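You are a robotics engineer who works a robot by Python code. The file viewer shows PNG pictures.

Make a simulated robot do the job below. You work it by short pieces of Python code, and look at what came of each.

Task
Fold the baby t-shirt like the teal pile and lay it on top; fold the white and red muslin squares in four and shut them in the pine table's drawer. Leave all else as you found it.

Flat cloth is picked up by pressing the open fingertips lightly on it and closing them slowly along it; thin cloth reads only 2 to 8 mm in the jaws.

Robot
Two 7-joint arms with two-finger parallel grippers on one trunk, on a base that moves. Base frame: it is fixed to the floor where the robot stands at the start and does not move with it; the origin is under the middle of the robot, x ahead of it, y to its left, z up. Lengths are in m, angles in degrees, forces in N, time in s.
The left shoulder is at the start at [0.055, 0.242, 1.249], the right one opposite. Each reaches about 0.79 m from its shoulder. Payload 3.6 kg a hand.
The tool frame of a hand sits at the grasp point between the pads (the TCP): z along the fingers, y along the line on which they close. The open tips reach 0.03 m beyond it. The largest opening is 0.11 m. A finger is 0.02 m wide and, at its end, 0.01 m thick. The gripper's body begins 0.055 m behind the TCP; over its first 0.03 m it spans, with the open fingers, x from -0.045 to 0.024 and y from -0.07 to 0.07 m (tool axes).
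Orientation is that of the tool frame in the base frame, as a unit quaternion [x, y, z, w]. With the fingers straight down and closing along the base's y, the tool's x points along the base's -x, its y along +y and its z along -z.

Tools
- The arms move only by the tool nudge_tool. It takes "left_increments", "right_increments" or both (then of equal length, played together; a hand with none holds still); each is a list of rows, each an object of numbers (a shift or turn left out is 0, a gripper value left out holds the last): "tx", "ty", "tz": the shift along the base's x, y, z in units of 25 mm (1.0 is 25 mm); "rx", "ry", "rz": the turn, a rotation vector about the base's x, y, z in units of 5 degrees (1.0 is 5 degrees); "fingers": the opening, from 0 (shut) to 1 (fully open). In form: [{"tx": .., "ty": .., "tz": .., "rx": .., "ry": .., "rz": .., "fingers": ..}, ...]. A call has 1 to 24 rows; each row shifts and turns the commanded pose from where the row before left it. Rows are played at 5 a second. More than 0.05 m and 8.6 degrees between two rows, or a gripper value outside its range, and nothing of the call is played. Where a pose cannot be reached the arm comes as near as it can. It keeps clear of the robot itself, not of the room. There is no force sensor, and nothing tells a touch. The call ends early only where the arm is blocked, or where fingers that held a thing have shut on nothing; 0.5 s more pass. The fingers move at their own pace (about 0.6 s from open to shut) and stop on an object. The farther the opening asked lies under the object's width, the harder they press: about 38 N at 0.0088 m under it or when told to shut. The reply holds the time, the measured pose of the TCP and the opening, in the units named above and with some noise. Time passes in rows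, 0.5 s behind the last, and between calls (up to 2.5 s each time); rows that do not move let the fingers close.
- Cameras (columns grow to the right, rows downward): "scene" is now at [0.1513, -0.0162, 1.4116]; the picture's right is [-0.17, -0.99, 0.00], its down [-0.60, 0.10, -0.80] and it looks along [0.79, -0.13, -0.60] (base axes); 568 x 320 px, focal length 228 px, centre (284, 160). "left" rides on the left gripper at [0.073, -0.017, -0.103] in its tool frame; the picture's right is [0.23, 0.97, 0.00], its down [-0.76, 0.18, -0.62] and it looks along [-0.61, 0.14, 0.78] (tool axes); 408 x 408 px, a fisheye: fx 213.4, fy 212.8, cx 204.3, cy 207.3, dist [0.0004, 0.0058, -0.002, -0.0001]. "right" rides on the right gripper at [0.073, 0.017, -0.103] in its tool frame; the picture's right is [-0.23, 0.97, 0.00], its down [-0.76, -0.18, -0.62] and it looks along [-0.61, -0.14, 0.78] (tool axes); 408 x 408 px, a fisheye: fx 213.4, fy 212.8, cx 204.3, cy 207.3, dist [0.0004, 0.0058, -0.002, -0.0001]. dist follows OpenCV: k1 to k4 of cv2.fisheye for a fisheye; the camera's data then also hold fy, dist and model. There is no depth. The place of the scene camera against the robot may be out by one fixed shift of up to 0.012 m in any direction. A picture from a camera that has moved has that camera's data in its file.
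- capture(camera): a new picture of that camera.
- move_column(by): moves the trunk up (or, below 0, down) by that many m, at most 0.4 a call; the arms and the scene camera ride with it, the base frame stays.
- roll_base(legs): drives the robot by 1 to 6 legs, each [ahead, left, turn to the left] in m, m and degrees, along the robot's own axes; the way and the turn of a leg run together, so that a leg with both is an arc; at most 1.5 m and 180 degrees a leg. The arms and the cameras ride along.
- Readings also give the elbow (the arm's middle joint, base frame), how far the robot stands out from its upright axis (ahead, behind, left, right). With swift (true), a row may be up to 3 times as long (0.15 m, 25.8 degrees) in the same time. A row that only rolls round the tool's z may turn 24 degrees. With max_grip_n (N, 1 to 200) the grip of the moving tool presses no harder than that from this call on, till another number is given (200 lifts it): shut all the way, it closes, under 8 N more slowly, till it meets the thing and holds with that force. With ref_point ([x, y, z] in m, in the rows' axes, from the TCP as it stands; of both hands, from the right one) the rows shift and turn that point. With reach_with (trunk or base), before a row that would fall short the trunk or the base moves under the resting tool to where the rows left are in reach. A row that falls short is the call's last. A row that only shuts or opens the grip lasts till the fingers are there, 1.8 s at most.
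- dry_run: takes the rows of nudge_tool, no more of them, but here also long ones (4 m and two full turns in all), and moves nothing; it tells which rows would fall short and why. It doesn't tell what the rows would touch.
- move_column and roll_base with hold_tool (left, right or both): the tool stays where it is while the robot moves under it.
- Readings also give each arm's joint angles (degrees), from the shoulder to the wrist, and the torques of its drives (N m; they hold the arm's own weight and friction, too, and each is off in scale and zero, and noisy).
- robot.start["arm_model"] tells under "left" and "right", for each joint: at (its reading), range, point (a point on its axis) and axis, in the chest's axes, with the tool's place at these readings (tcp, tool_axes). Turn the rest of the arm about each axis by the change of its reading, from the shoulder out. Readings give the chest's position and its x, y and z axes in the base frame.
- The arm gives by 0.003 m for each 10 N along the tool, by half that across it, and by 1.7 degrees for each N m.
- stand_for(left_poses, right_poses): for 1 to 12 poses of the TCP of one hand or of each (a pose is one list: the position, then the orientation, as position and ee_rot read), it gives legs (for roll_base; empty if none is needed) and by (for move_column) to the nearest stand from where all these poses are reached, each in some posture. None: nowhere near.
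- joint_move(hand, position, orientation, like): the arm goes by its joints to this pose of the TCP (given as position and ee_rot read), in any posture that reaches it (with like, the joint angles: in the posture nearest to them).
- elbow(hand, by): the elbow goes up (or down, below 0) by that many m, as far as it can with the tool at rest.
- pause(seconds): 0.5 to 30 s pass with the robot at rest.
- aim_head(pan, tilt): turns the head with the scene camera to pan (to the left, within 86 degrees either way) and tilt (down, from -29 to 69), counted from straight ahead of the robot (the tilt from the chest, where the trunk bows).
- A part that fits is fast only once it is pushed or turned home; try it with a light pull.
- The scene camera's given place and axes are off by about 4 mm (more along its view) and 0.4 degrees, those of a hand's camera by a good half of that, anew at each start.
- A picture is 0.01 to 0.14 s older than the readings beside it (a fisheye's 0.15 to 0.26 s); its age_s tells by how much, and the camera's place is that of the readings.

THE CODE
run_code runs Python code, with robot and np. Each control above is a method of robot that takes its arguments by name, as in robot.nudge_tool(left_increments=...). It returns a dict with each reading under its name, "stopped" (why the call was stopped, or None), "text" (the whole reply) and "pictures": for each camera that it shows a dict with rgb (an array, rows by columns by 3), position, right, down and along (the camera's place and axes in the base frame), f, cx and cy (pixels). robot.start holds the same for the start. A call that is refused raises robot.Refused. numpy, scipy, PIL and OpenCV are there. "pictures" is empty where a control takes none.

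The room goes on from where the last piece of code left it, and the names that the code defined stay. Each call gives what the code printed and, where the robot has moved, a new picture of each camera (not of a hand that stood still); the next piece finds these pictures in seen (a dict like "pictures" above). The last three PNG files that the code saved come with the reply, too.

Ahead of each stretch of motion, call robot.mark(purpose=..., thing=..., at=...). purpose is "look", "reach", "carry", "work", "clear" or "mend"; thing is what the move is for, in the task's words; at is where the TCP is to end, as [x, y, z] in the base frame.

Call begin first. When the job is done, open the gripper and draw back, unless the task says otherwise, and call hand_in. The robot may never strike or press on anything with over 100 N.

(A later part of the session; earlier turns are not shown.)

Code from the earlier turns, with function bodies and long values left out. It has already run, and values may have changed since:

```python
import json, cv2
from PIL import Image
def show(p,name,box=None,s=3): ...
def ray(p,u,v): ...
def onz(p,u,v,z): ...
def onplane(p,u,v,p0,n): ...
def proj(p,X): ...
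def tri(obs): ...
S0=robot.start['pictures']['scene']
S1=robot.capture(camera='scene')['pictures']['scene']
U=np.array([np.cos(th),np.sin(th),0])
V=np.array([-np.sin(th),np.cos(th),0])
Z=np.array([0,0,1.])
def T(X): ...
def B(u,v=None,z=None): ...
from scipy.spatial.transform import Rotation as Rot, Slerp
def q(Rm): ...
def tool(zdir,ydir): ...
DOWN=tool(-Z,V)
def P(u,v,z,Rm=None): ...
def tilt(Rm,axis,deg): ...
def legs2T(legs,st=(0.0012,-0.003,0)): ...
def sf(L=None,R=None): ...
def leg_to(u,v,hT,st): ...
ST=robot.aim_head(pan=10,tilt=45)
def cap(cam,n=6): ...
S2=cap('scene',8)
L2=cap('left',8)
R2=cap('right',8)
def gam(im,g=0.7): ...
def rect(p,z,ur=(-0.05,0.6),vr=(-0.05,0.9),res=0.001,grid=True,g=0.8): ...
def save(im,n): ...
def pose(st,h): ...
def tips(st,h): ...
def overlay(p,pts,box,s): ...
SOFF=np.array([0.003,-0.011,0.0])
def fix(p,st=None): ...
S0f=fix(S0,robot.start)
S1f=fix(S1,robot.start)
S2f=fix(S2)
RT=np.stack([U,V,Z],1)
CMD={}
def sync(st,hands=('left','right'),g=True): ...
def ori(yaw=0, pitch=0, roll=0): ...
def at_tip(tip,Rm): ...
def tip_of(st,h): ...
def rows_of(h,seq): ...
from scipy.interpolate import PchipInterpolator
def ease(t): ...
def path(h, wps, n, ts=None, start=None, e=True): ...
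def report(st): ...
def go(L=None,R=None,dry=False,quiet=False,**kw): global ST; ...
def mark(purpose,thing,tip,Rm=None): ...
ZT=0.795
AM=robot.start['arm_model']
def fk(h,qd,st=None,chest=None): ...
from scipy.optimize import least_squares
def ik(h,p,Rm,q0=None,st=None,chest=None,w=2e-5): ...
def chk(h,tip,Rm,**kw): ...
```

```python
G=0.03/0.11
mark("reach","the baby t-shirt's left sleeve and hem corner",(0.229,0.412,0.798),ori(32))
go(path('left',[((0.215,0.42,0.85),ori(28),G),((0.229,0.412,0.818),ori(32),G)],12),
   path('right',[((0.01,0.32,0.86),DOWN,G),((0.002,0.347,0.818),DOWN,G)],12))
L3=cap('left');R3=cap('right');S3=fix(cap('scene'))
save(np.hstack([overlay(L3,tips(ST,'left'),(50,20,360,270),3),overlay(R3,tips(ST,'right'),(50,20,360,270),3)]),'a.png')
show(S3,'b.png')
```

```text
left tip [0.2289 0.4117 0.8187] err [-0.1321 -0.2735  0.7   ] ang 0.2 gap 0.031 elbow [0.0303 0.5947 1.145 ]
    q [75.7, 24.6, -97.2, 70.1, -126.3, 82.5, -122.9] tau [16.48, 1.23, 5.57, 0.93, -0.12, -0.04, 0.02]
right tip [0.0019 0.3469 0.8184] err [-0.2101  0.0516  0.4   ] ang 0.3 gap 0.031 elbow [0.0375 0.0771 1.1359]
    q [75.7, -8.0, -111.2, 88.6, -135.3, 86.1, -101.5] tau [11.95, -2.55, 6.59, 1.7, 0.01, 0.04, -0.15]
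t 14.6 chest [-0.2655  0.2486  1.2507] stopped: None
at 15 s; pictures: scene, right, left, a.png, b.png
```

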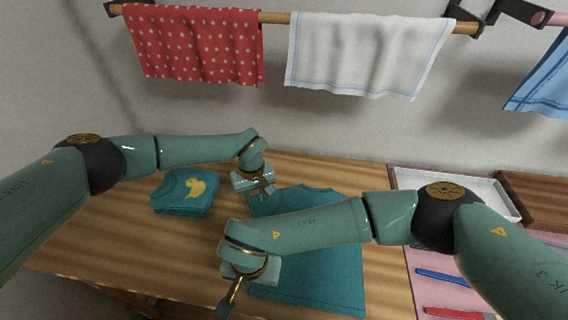

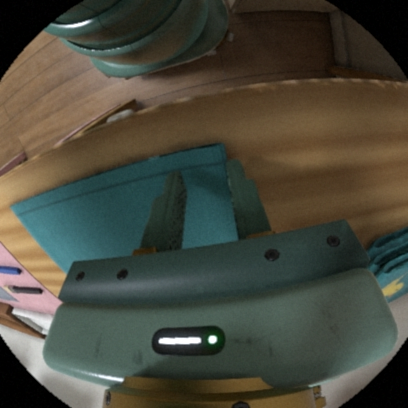

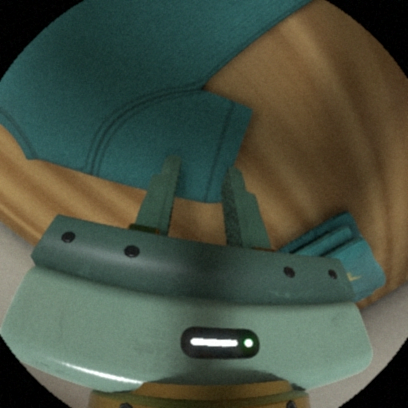

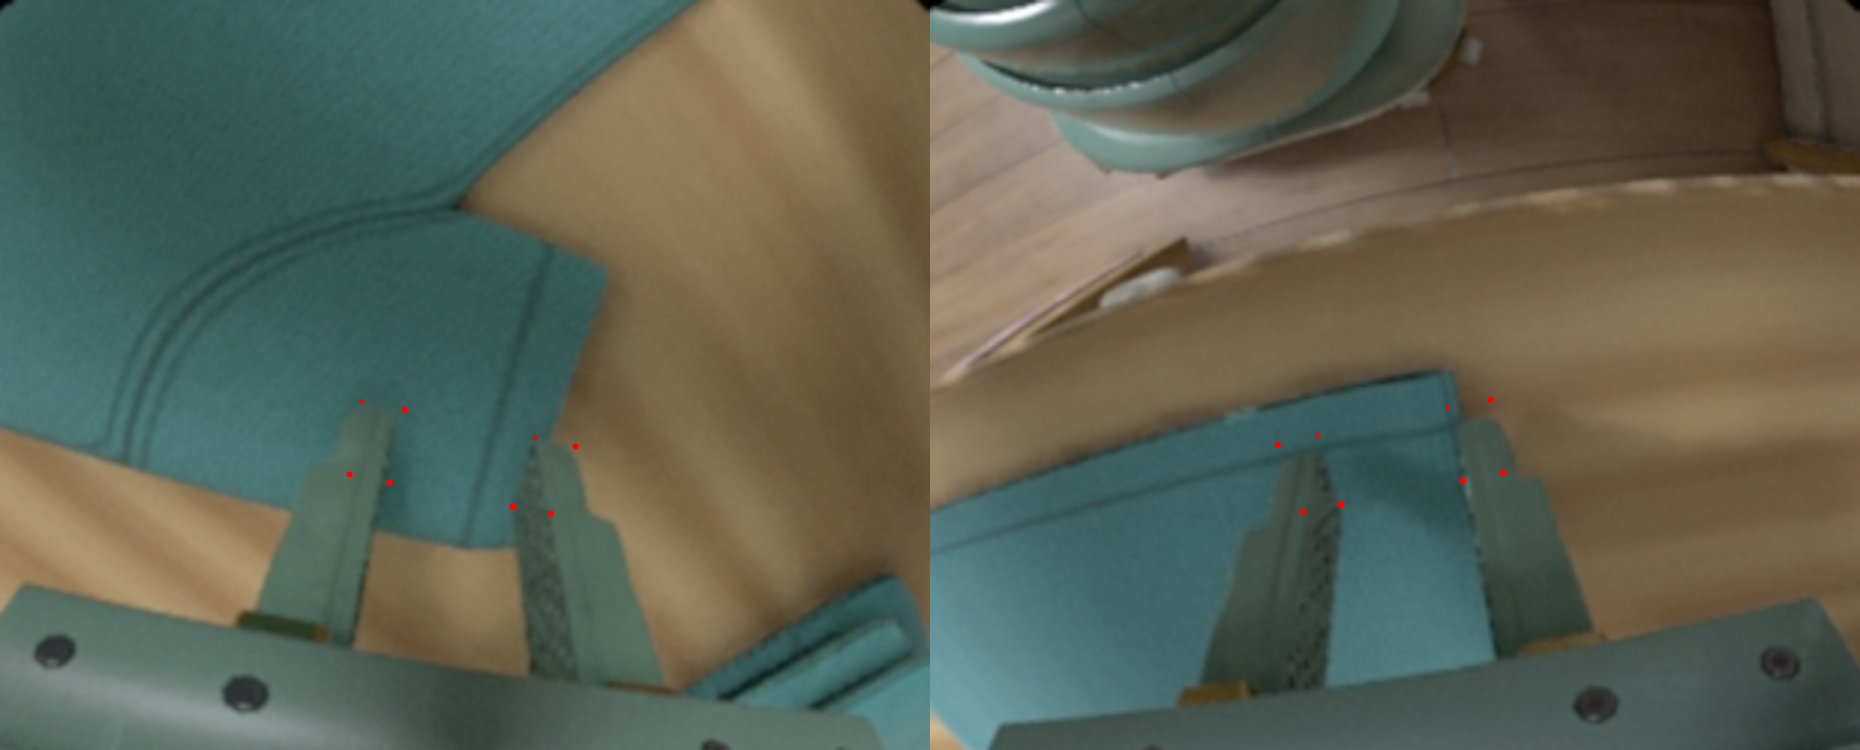

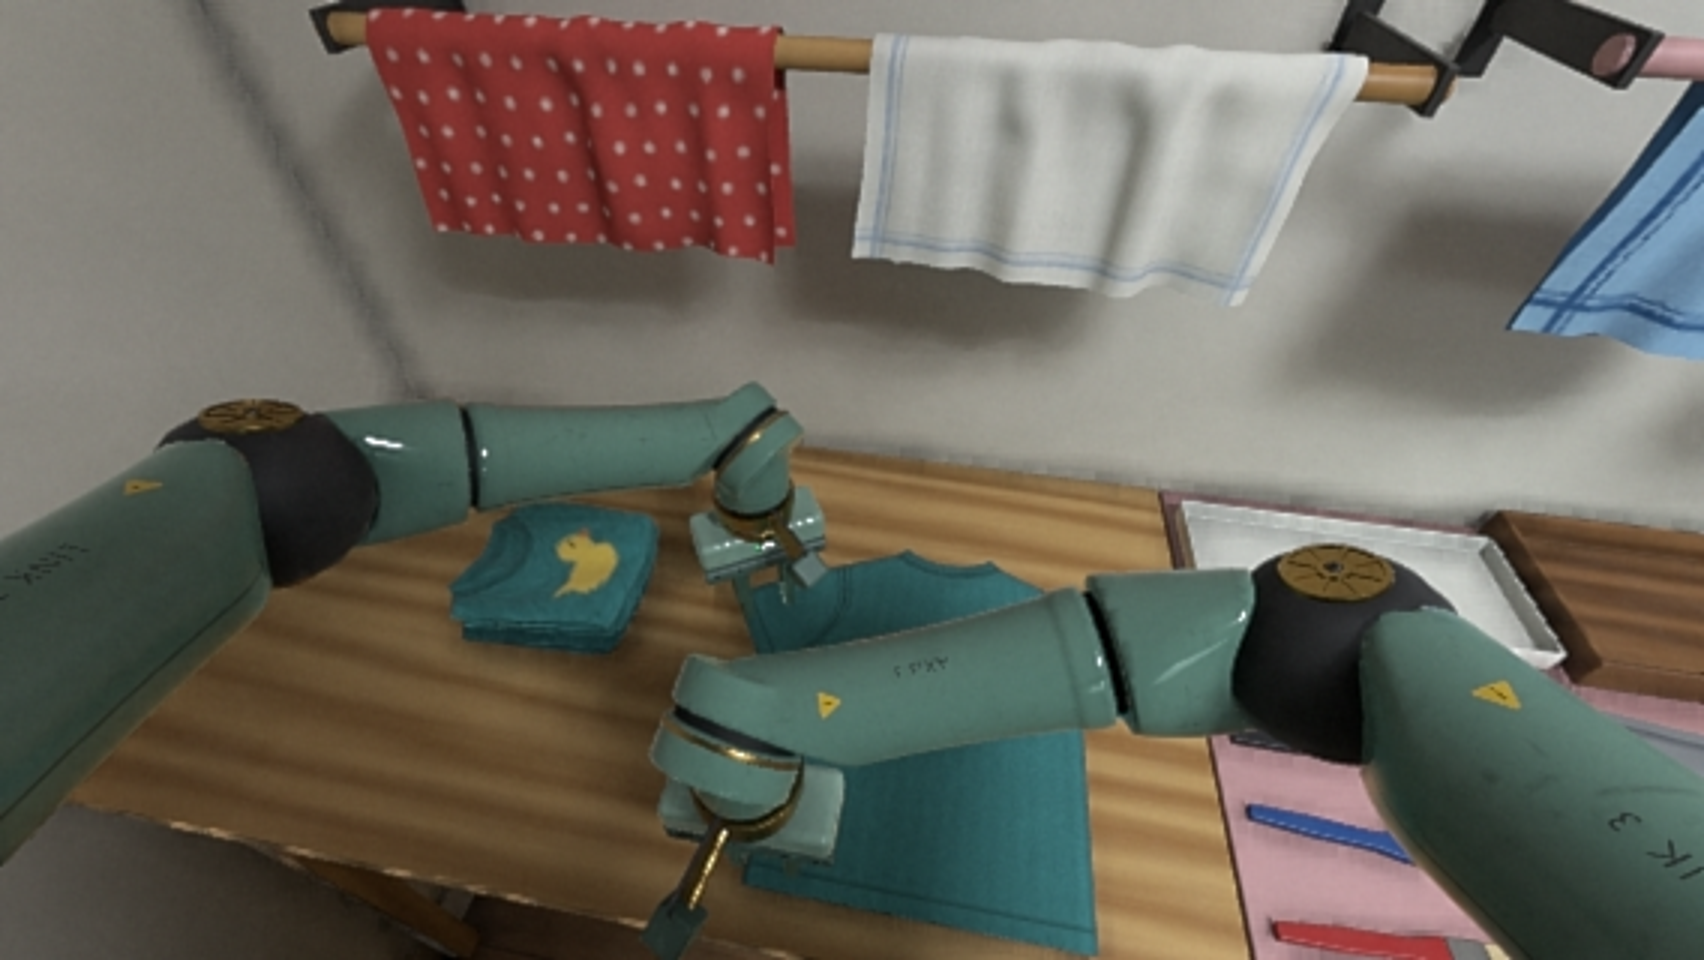

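```python
def px3(x,y,side): return (50+(x-930*side)/3,20+y/3)
X,e=tri([(L2,437/3,506/3),(L3,*px3(609,268,0))]); print('cuff low',T(X),e)
X,e=tri([(L2,437/3,506/3),(L3,*px3(609,268,0)),(R2,1185/3,489/3)]); print('cuff low',T(X),e)
print(T(onz(L3,*px3(609,268,0),.798)),T(onz(L3,*px3(460,207,0),.798)),T(onz(L3,*px3(553,440,0),.798)))
X,e=tri([(R2,512/3,143/3),(R3,11,207)]); print('hemR',T(X),e)
X,e=tri([(S2f,744/3,882/3),(R3,*px3(1452,370,1))]); print('hemL',T(X),e)
print(T(onz(R3,*px3(1452,370,1),.798)),T(onz(R3,*px3(1495,655,1),.798)))
save(np.hstack([rect(L3,0.798,ur=(0.1,0.35),vr=(0.25,0.55),res=.0004),rect(R3,0.798,ur=(-0.1,0.15),vr=(0.2,0.5),res=.0004)]),'a.png')
save(rect(S3,0.848,ur=(0.1,0.35),vr=(0.5,0.8),res=.0004),'b.png')
show(gam(R3['rgb']),'c.png',(100,120,260,220),9)
```

```text
cuff low [0.1739 0.4046 0.8049] [0.3589643758298411, 0.5187085838560828]
cuff low [0.1755 0.4041 0.8005] [0.989664606774831, 3.3612931300211826, 1.091530592775321]
[0.1736 0.4064 0.798 ] [0.1891 0.3714 0.798 ] [0.2152 0.433  0.798 ]
hemR [-0.0115  0.0979  0.8016] [1.8327463564481183, 1.4339070790175934]
hemL [-0.0154  0.3635  0.809 ] [1.1721871516531173, 3.471244509178791]
[-0.0089  0.3652  0.798 ] [0.0986 0.3619 0.798 ]
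at 15 s; pictures: a.png, b.png, c.png
```

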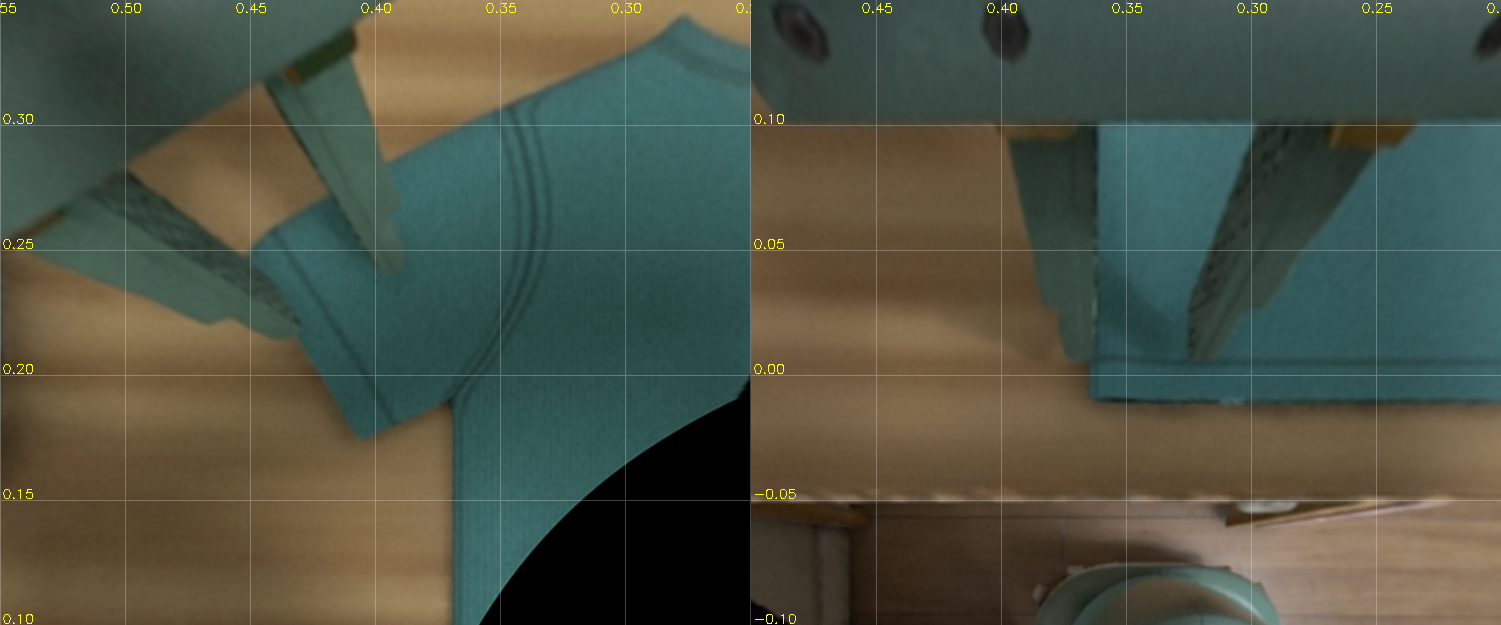

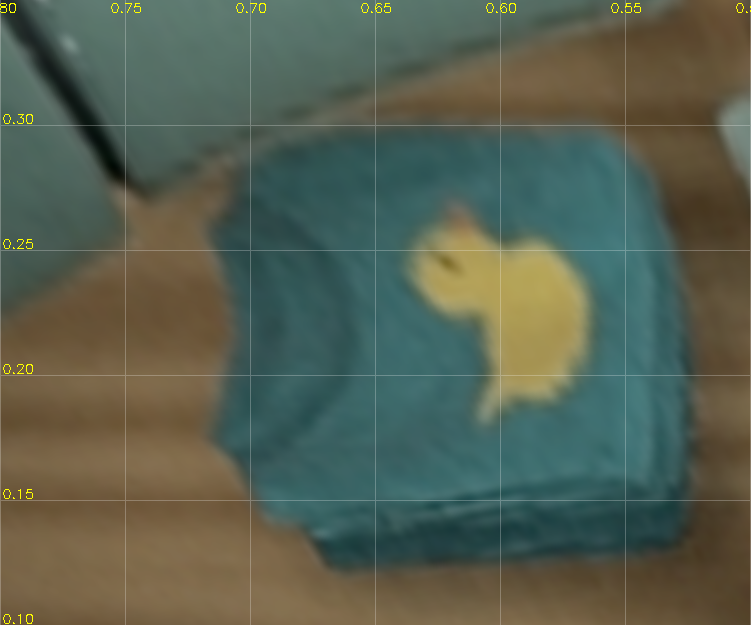

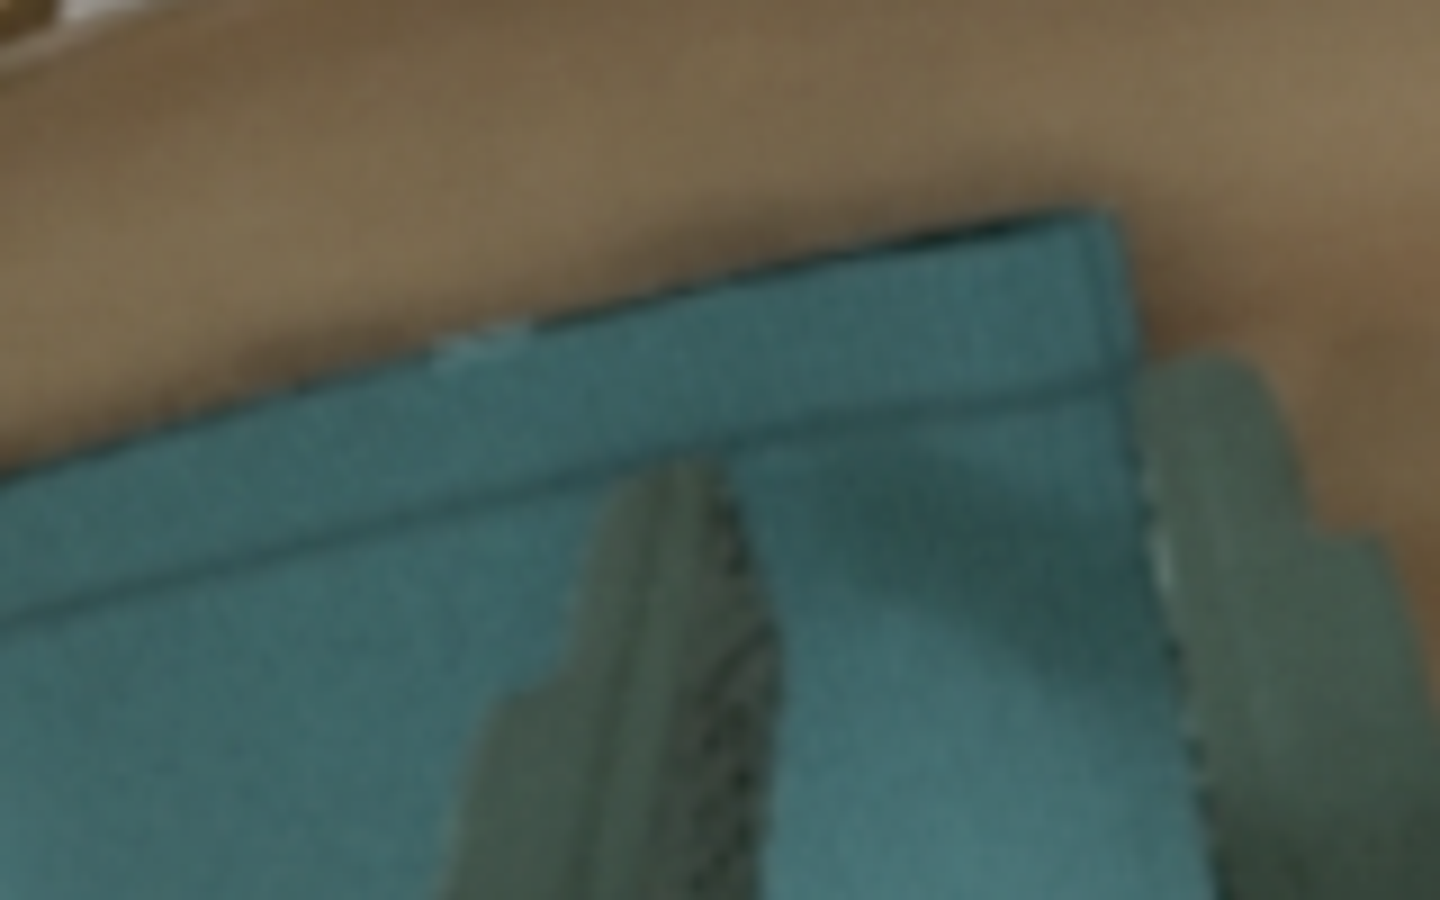

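```python
def tipc(h):
    p,Rm,g=CMD[h]; return p+RT.T@Rm[:,2]*0.03
go(path('left',[((0.226,0.417,0.799),None,None)],4),path('right',[((0.001,0.3475,0.799),None,None)],4))
```

```text
left tip [0.2262 0.4169 0.7996] err [ 0.1668 -0.0818  0.6   ] ang 0.1 gap 0.0282 elbow [0.0275 0.5922 1.1349]
    q [73.6, 24.3, -97.3, 68.0, -126.3, 80.2, -123.3] tau [16.51, 1.32, 4.96, 0.66, -0.02, -0.04, -0.03]
right tip [0.0004 0.3472 0.7998] err [-0.5799 -0.1961  0.8   ] ang 0.2 gap 0.0301 elbow [0.0328 0.0804 1.1249]
    q [73.6, -8.5, -112.5, 86.0, -135.9, 84.2, -101.6] tau [10.81, -3.3, 6.04, 1.5, 0.02, 0.06, -0.23]
t 15.9 chest [-0.2657  0.2486  1.2507] stopped: None
at 16 s; pictures: scene, right, left
```

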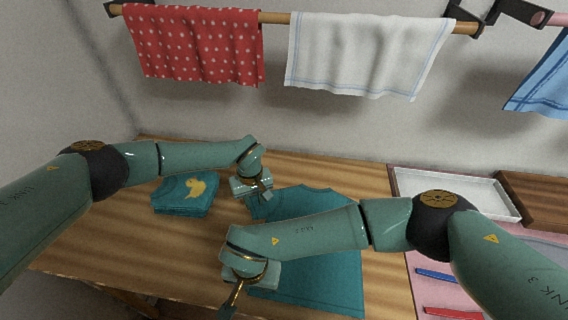

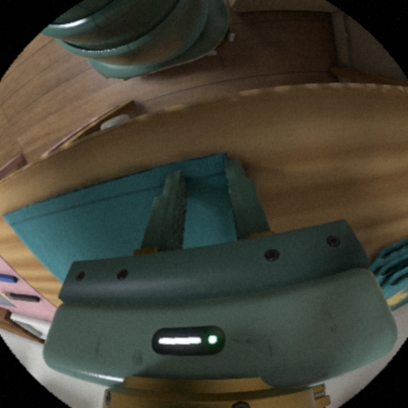

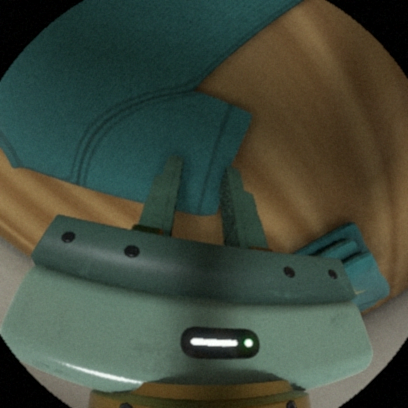

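```python
def zerr(h): return (T(ST[h+'_position'])-CMD[h][0])[2]*1000
def press(hands,step=0.003,thr=1.6,zmin=0.786):
    hs=list(hands)
    while hs:
        a={h:path(h,[(tipc(h)-[0,0,step],None,None)],1) for h in hs}
        go(a.get('left'),a.get('right'),quiet=True)
        print([(h,round(tipc(h)[2],4),round(zerr(h),1),ST[h+'_joint torques'][:4]) for h in hs])
        hs=[h for h in hs if zerr(h)<thr and tipc(h)[2]-step>=zmin-1e-6]
press(['left','right'],zmin=0.79)
report(ST)
def both(n='a.png',box=(60,40,350,260),s=3,k=4):
    global Lp,Rp
    Lp=cap('left',k);Rp=cap('right',k)
    ims=[np.array(Image.fromarray(gam(p['rgb'])).crop(box).resize(((box[2]-box[0])*s,(box[3]-box[1])*s),Image.BICUBIC)) for p in (Lp,Rp)]
    save(np.hstack(ims),n)
both()
```

```text
[('left', np.float64(0.796), np.float64(2.7), [14.52, 1.01, 4.03, 0.55]), ('right', np.float64(0.796), np.float64(3.0), [9.96, -2.48, 4.46, 0.48])]
left tip [0.2263 0.4166 0.7987] err [ 0.1421 -0.4933  2.7   ] ang 0.2 gap 0.0282 elbow [0.0267 0.592  1.1341]
    q [73.5, 24.2, -97.4, 67.9, -126.4, 80.0, -123.2] tau [14.52, 1.01, 4.03, 0.55, -0.04, -0.12, -0.01]
right tip [0.0007 0.3471 0.799 ] err [-0.285  -0.1409  3.    ] ang 0.5 gap 0.0301 elbow [0.0317 0.0812 1.125 ]
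    q [73.5, -8.7, -112.6, 85.6, -135.8, 84.2, -101.8] tau [9.96, -2.48, 4.46, 0.48, 0.02, -0.15, -0.18]
t 16.8 chest [-0.2663  0.2487  1.2507] stopped: None
at 17 s; pictures: scene, a.png
```

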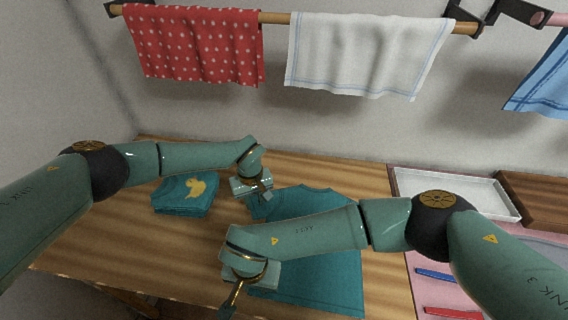

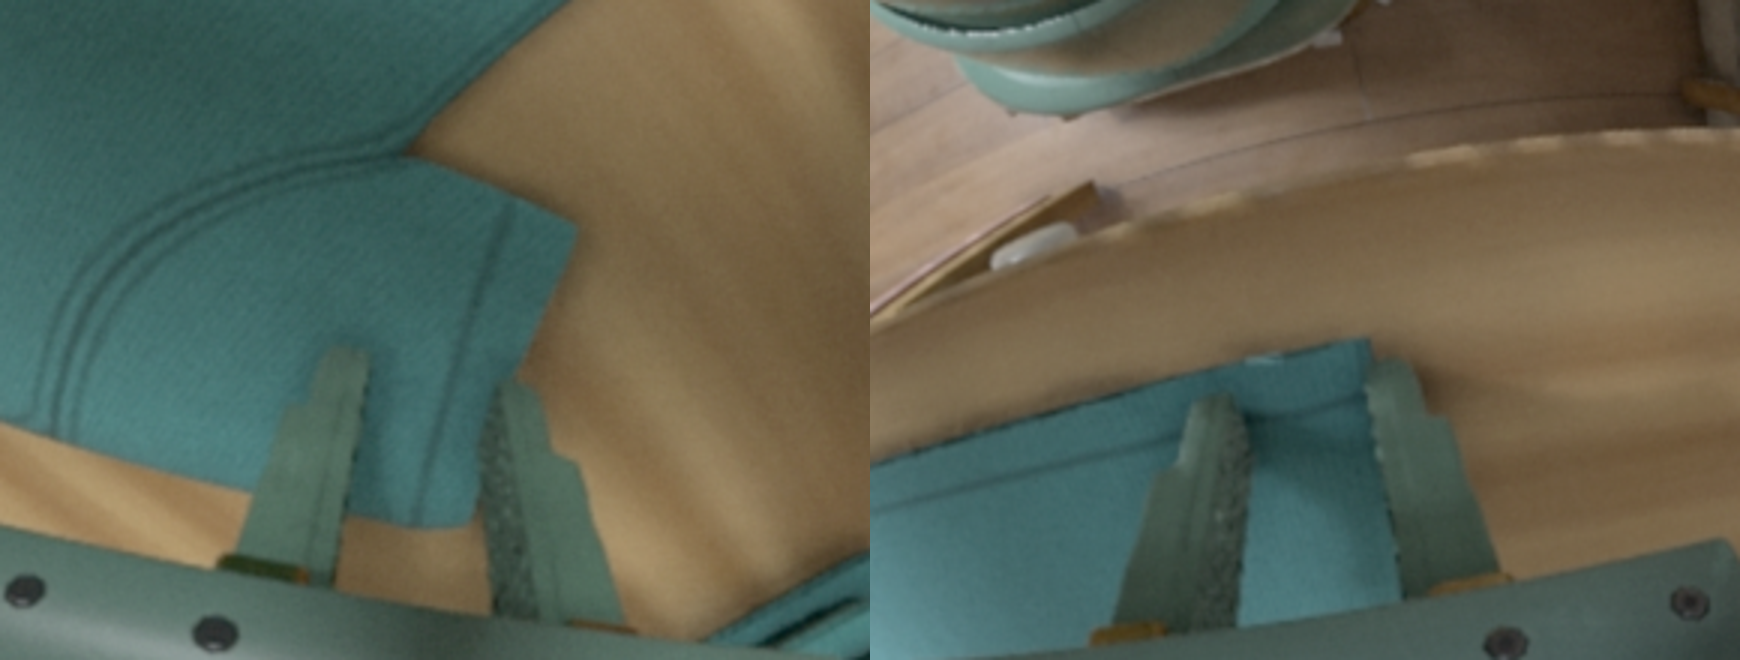

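```python
ZT=0.799
def pinch(h,shift=(0,0,0),n=7,hold=2):
    s=path(h,[(tipc(h)+np.array(shift),None,0.0)],n,e=False); return s+[s[-1]]*hold
nL=np.array([-0.539,0.842,0])
go(pinch('left',-0.009*nL),pinch('right',(0,-0.009,0)))
both()
```

```text
left tip [0.2306 0.4096 0.7986] err [-0.2638  0.1846  2.6   ] ang 0.2 gap 0.0045 elbow [0.0302 0.5837 1.134 ]
    q [73.6, 22.5, -97.3, 65.7, -125.9, 80.2, -123.6] tau [14.41, 0.46, 4.33, 0.69, 0.09, -0.32, -0.02]
right tip [0.0005 0.3396 0.799 ] err [-0.4412  0.9962  3.    ] ang 0.2 gap 0.0045 elbow [0.0342 0.0716 1.1248]
    q [73.8, -6.9, -112.7, 87.8, -136.2, 83.5, -101.1] tau [9.1, -1.07, 3.85, 0.2, 0.2, 0.45, -0.18]
t 19.1 chest [-0.2663  0.2491  1.2507] stopped: None
at 19 s; pictures: scene, right, left, a.png
```

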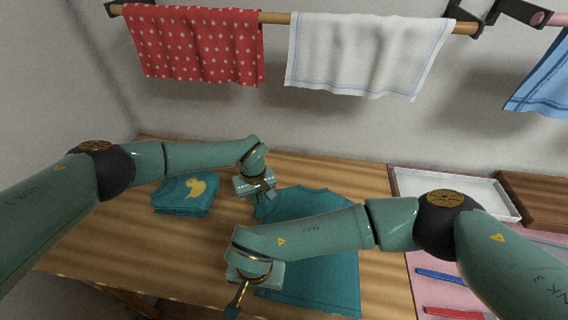

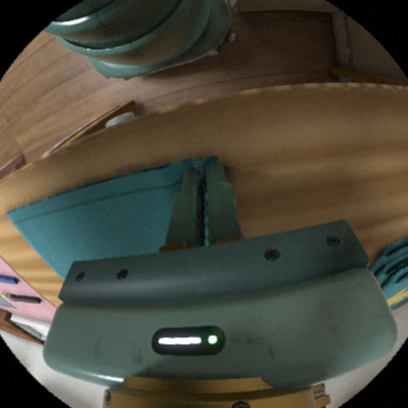

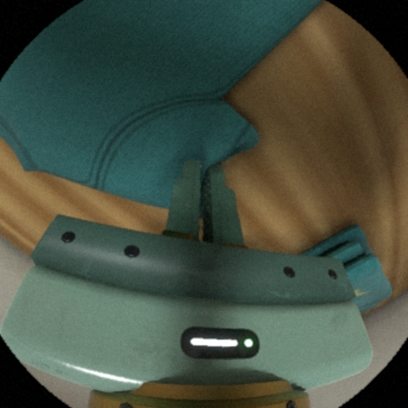

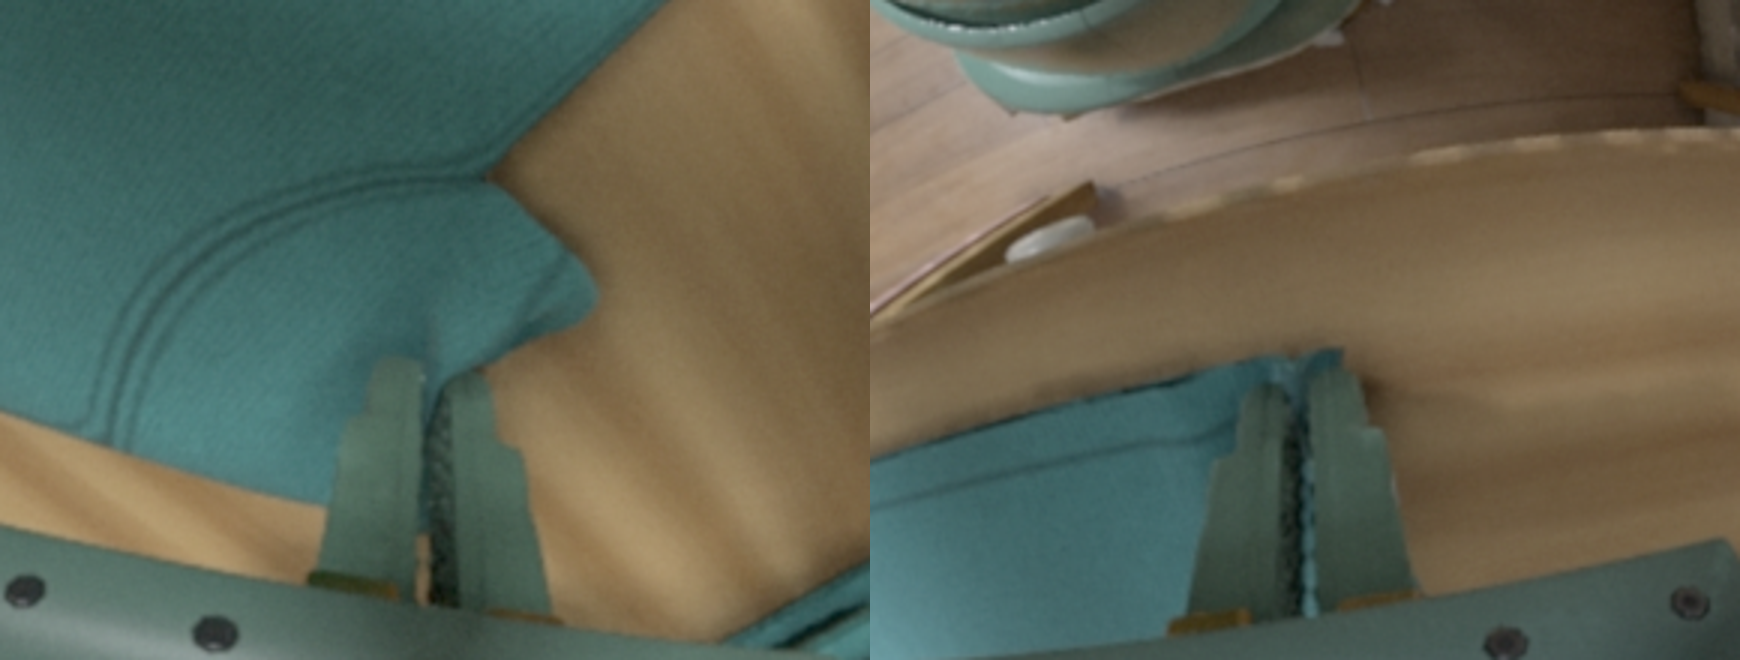

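```python
S4=fix(cap('scene'))
kw=dict(ur=(-0.08,0.38),vr=(-0.02,0.48),res=0.0006)
save(np.hstack([rect(S3,0.802,**kw),rect(S4,0.802,**kw)]),'a.png')
save(np.hstack([rect(Lp,0.802,**kw),rect(Rp,0.802,**kw)]),'b.png')
```

```text
at 19 s; pictures: a.png, b.png
```

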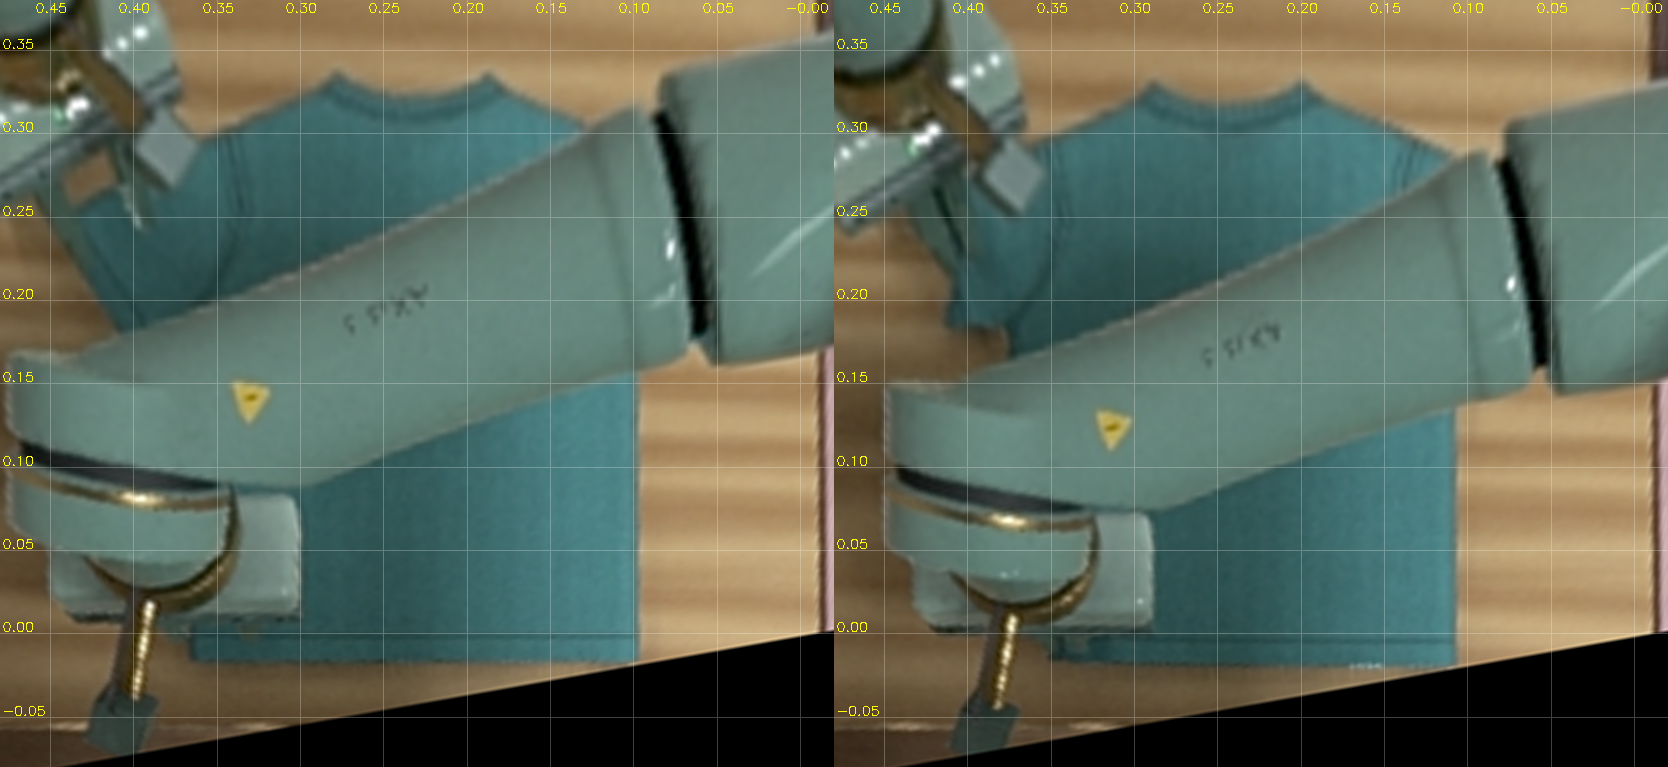

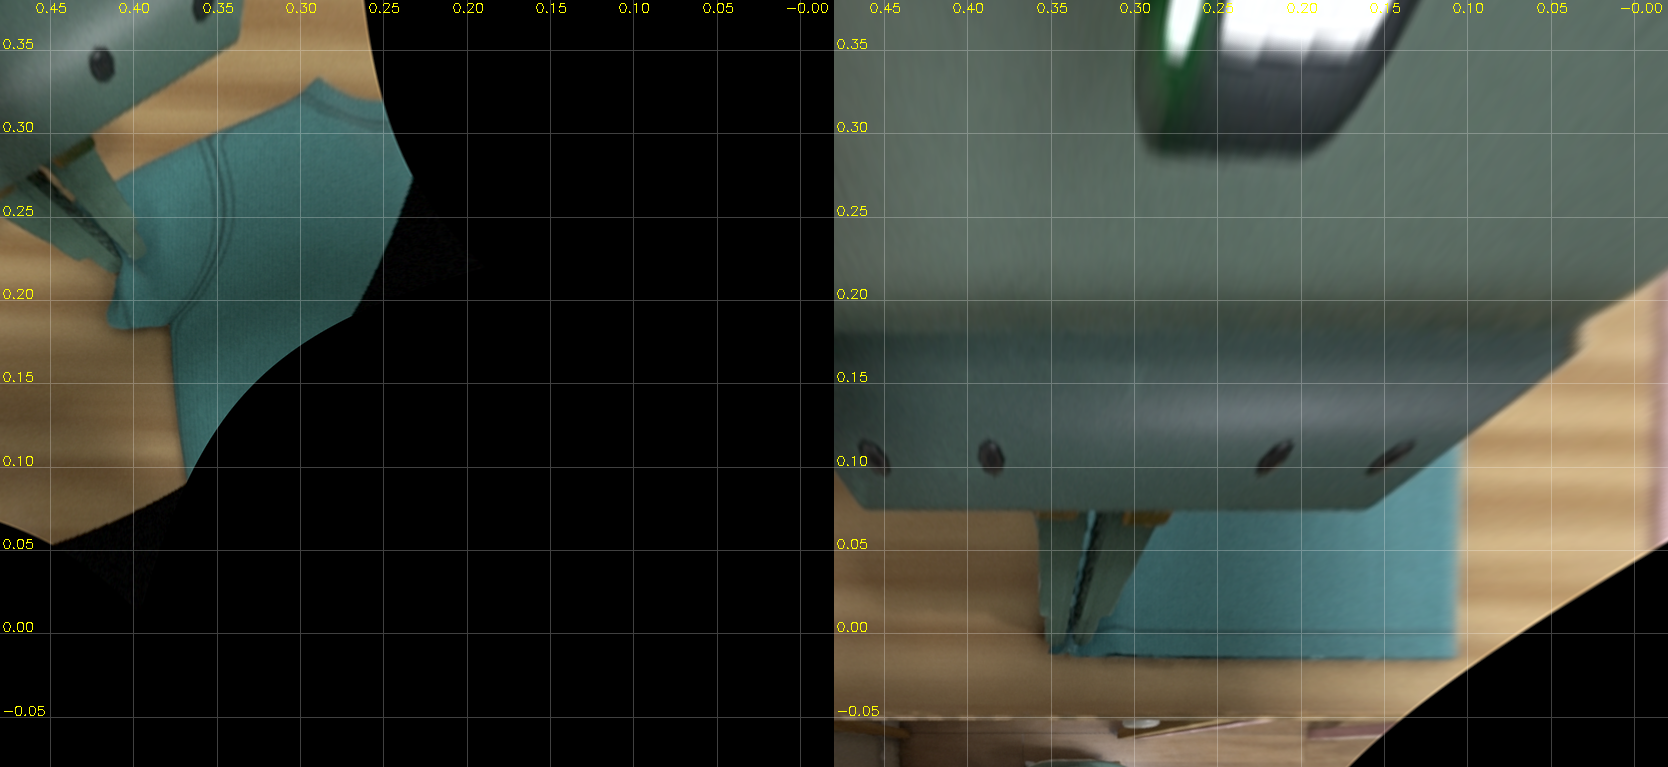

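```python
def arc(h,end,hmax,Rend,n,Rmid=None):
    p0=tipc(h); R0_=CMD[h][1]; g=CMD[h][2]; end=np.array(end,float)
    sl=Slerp([0,1],Rot.from_matrix([R0_,Rend])) if Rmid is None else Slerp([0,.5,1],Rot.from_matrix([R0_,Rmid,Rend]))
    out=[]
    for i in range(1,n+1):
        t=0.6*(i/n)+0.4*ease(i/n); a=np.pi*t; s=(1-np.cos(a))/2
        p=p0+(end-p0)*s; p[2]=p0[2]+(end[2]-p0[2])*t+hmax*np.sin(a)
        Rr=sl(0.5*s+0.5*t).as_matrix(); out.append((at_tip(p,Rr),Rr,g))
    return out
ReL=tilt(tilt(ori(-28),U,8),V,-12); ReR=ori(roll=30)
aL=arc('left',(0.229,0.231,ZT+0.016),0.075,ReL,18); aR=arc('right',(0.0,0.298,ZT+0.017),0.026,ReR,18)
go(aL,aR,dry=True)
chk('left',(0.229,0.231,ZT+0.016),ReL); chk('right',(0.0,0.298,ZT+0.017),ReR)
chk('left',(0.229,0.21,ZT+0.05),ReL)
```

```text
dry: every row is in reach | max step [(18, np.float64(4.9)), (6, np.float64(2.4))]
left [0.229 0.231 0.815] err 0mm [  78.   -8. -111.   52. -131.   80. -160.] elb [0.04 0.42 1.15] wr [0.18 0.2  1.03]
right [0.    0.298 0.816] err 0mm [  64.   23. -104.  111. -146.   56.  -98.] elb [ 0.   -0.09  1.09] wr [0.   0.19 1.01]
left [0.229 0.21  0.849] err 0mm [  82.  -10. -110.   53. -129.   84. -161.] elb [0.04 0.41 1.17] wr [0.18 0.18 1.06]
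at 19 s; pictures: scene
```

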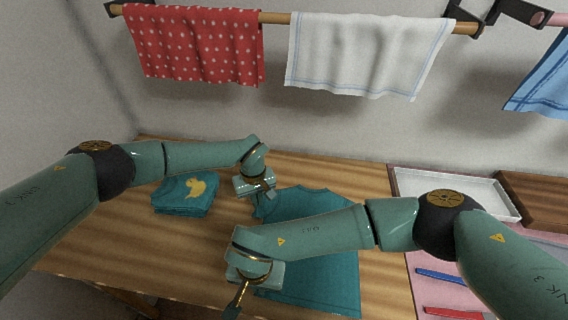

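```python
mark("work","the baby t-shirt's left side",(0.229,0.231,ZT+0.016),ReL)
go(aL,aR)
both(box=(20,20,390,260),s=2)
S4=fix(cap('scene'))
kw=dict(ur=(-0.08,0.38),vr=(-0.02,0.48),res=0.0008)
save(np.hstack([rect(Lp,0.805,**kw),rect(Rp,0.805,**kw),rect(S4,0.805,**kw)]),'b.png')
```

```text
left tip [0.2286 0.2306 0.8158] err [-0.4875 -0.3613  0.7411] ang 0.2 gap 0.0042 elbow [0.0432 0.422  1.1512]
    q [78.7, -7.6, -111.2, 53.1, -131.1, 80.4, -159.6] tau [16.58, -0.84, 4.39, 0.21, -0.28, -0.04, 0.04]
right tip [0.0002 0.2971 0.8159] err [ 0.2196 -0.9465 -0.0808] ang 0.1 gap 0.0045 elbow [ 0.0038 -0.0908  1.0881]
    q [63.9, 23.4, -104.6, 110.7, -146.0, 55.3, -97.5] tau [10.17, -0.34, 6.19, 3.62, -0.04, -0.24, -0.15]
t 23.2 chest [-0.2656  0.2486  1.2515] stopped: None
at 23 s; pictures: scene, right, left, a.png, b.png
```

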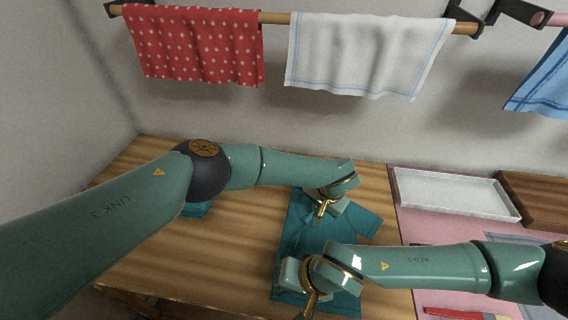

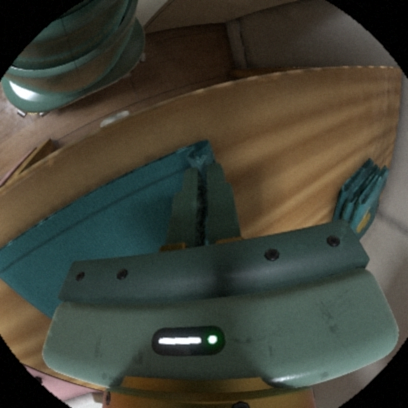

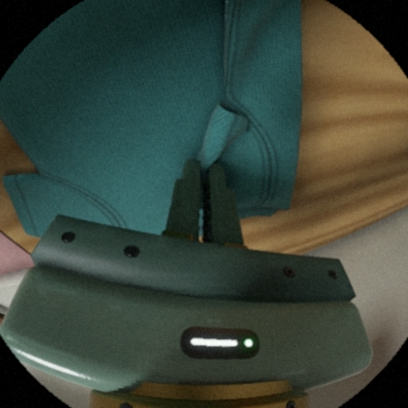

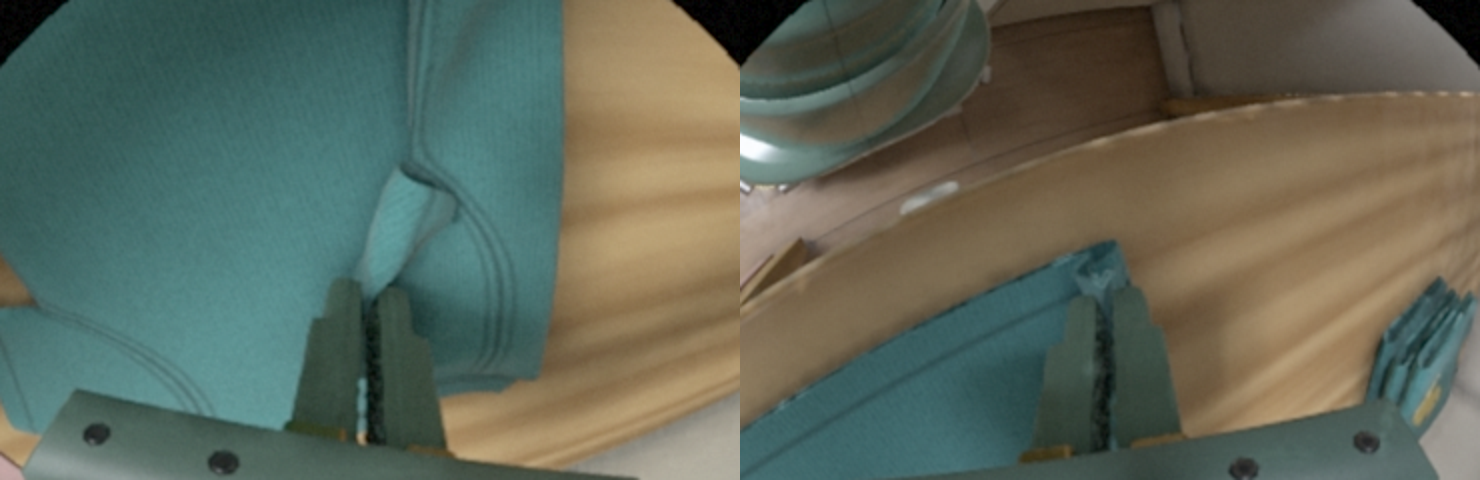

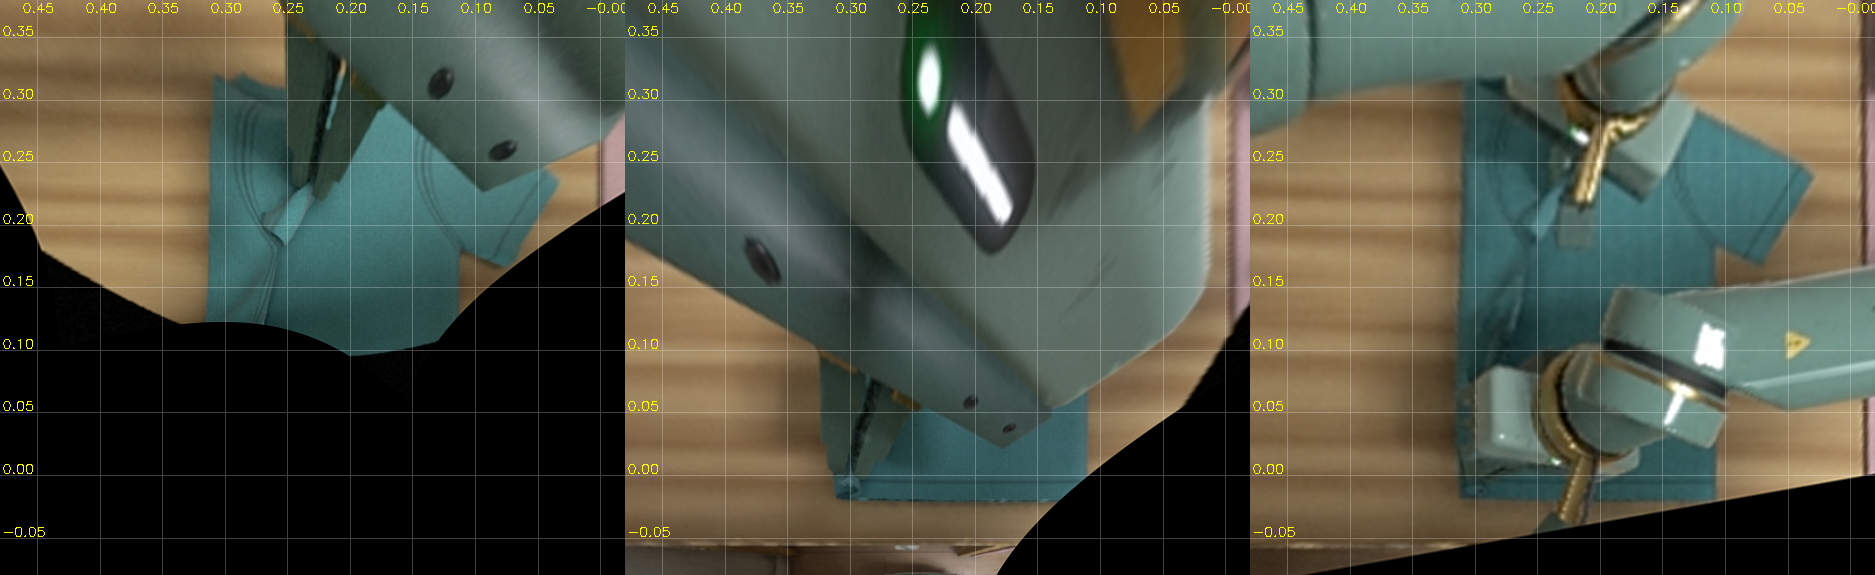

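```python
mark("clear","the baby t-shirt's left side",(0.221,0.217,ZT+0.018),ReL)
nM=np.array([-0.47,-0.88,0])
go(path('left',[(tipc('left')+0.016*nM+[0,0,.002],None,0.035/.11)],5,e=False),path('right',[(tipc('right')+[0,-0.016,0.004],None,0.032/.11)],5,e=False))
both(box=(20,20,390,260),s=2)
```

```text
left tip [0.2216 0.217  0.8174] err [0.117  0.1144 0.4411] ang 0.1 gap 0.0352 elbow [0.0408 0.4125 1.1522]
    q [78.7, -9.5, -111.4, 52.3, -131.0, 81.2, -158.9] tau [15.81, -1.68, 4.69, -0.46, -0.18, -0.13, -0.08]
right tip [0.0004 0.2816 0.8203] err [ 0.46   -0.3653  0.3192] ang 0.2 gap 0.0323 elbow [ 0.0014 -0.1057  1.0928]
    q [64.6, 26.3, -104.8, 113.0, -145.3, 54.9, -98.1] tau [10.33, -0.76, 6.2, 2.73, 0.05, -0.21, -0.17]
t 24.8 chest [-0.2655  0.2487  1.2515] stopped: None
at 25 s; pictures: scene, right, left, a.png
```

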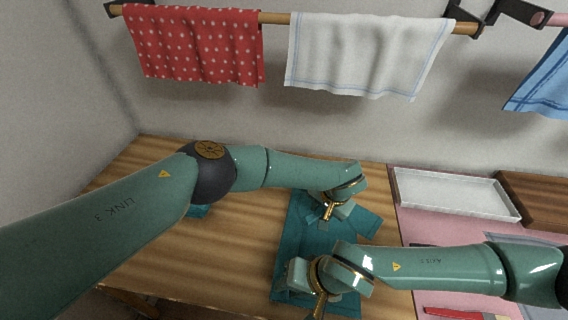

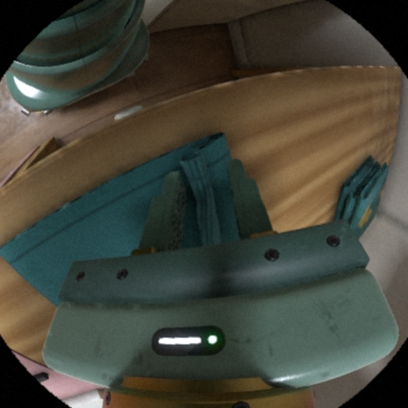

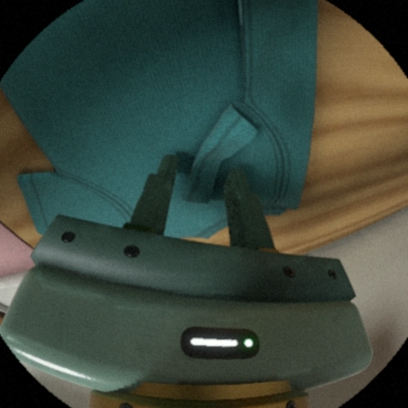

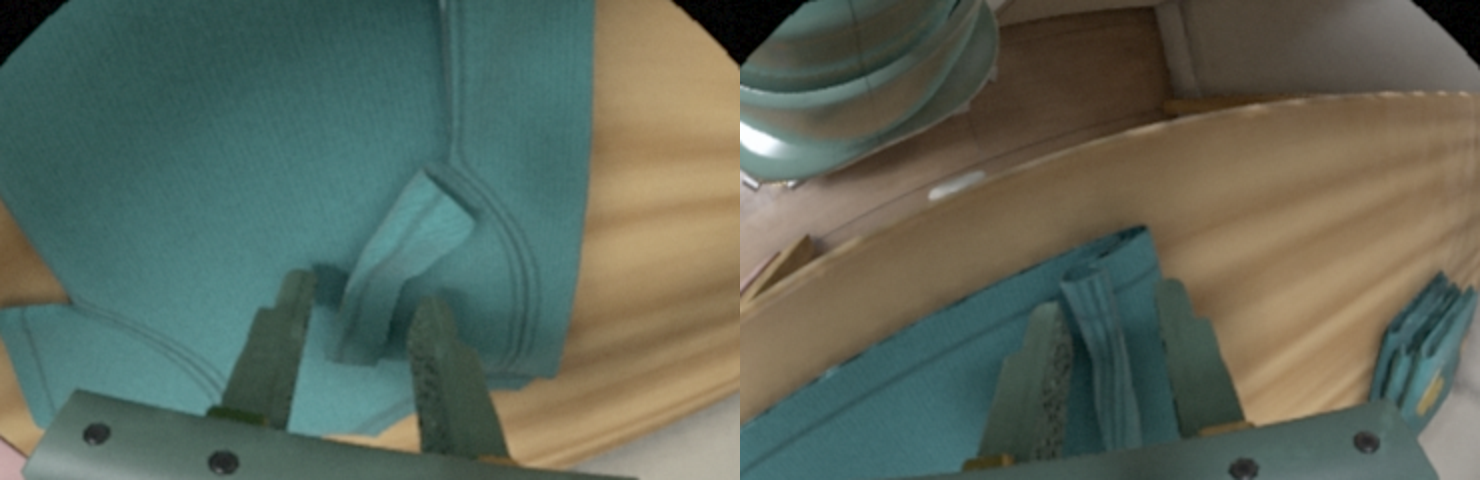

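```python
S4=fix(cap('scene'))
k1=dict(ur=(0.1,0.33),vr=(0.14,0.35),res=0.0004);k2=dict(ur=(-0.05,0.18),vr=(0.14,0.35),res=0.0004)
save(np.hstack([rect(Lp,0.813,**k1),rect(Rp,0.813,**k2),rect(S4,0.813,**k2)]),'a.png')
show(gam(Rp['rgb'],.6),'b.png',(140,120,280,260),8)
show(gam(Lp['rgb'],.6),'c.png',(150,90,290,230),8)
```

```text
at 25 s; pictures: a.png, b.png, c.png
```

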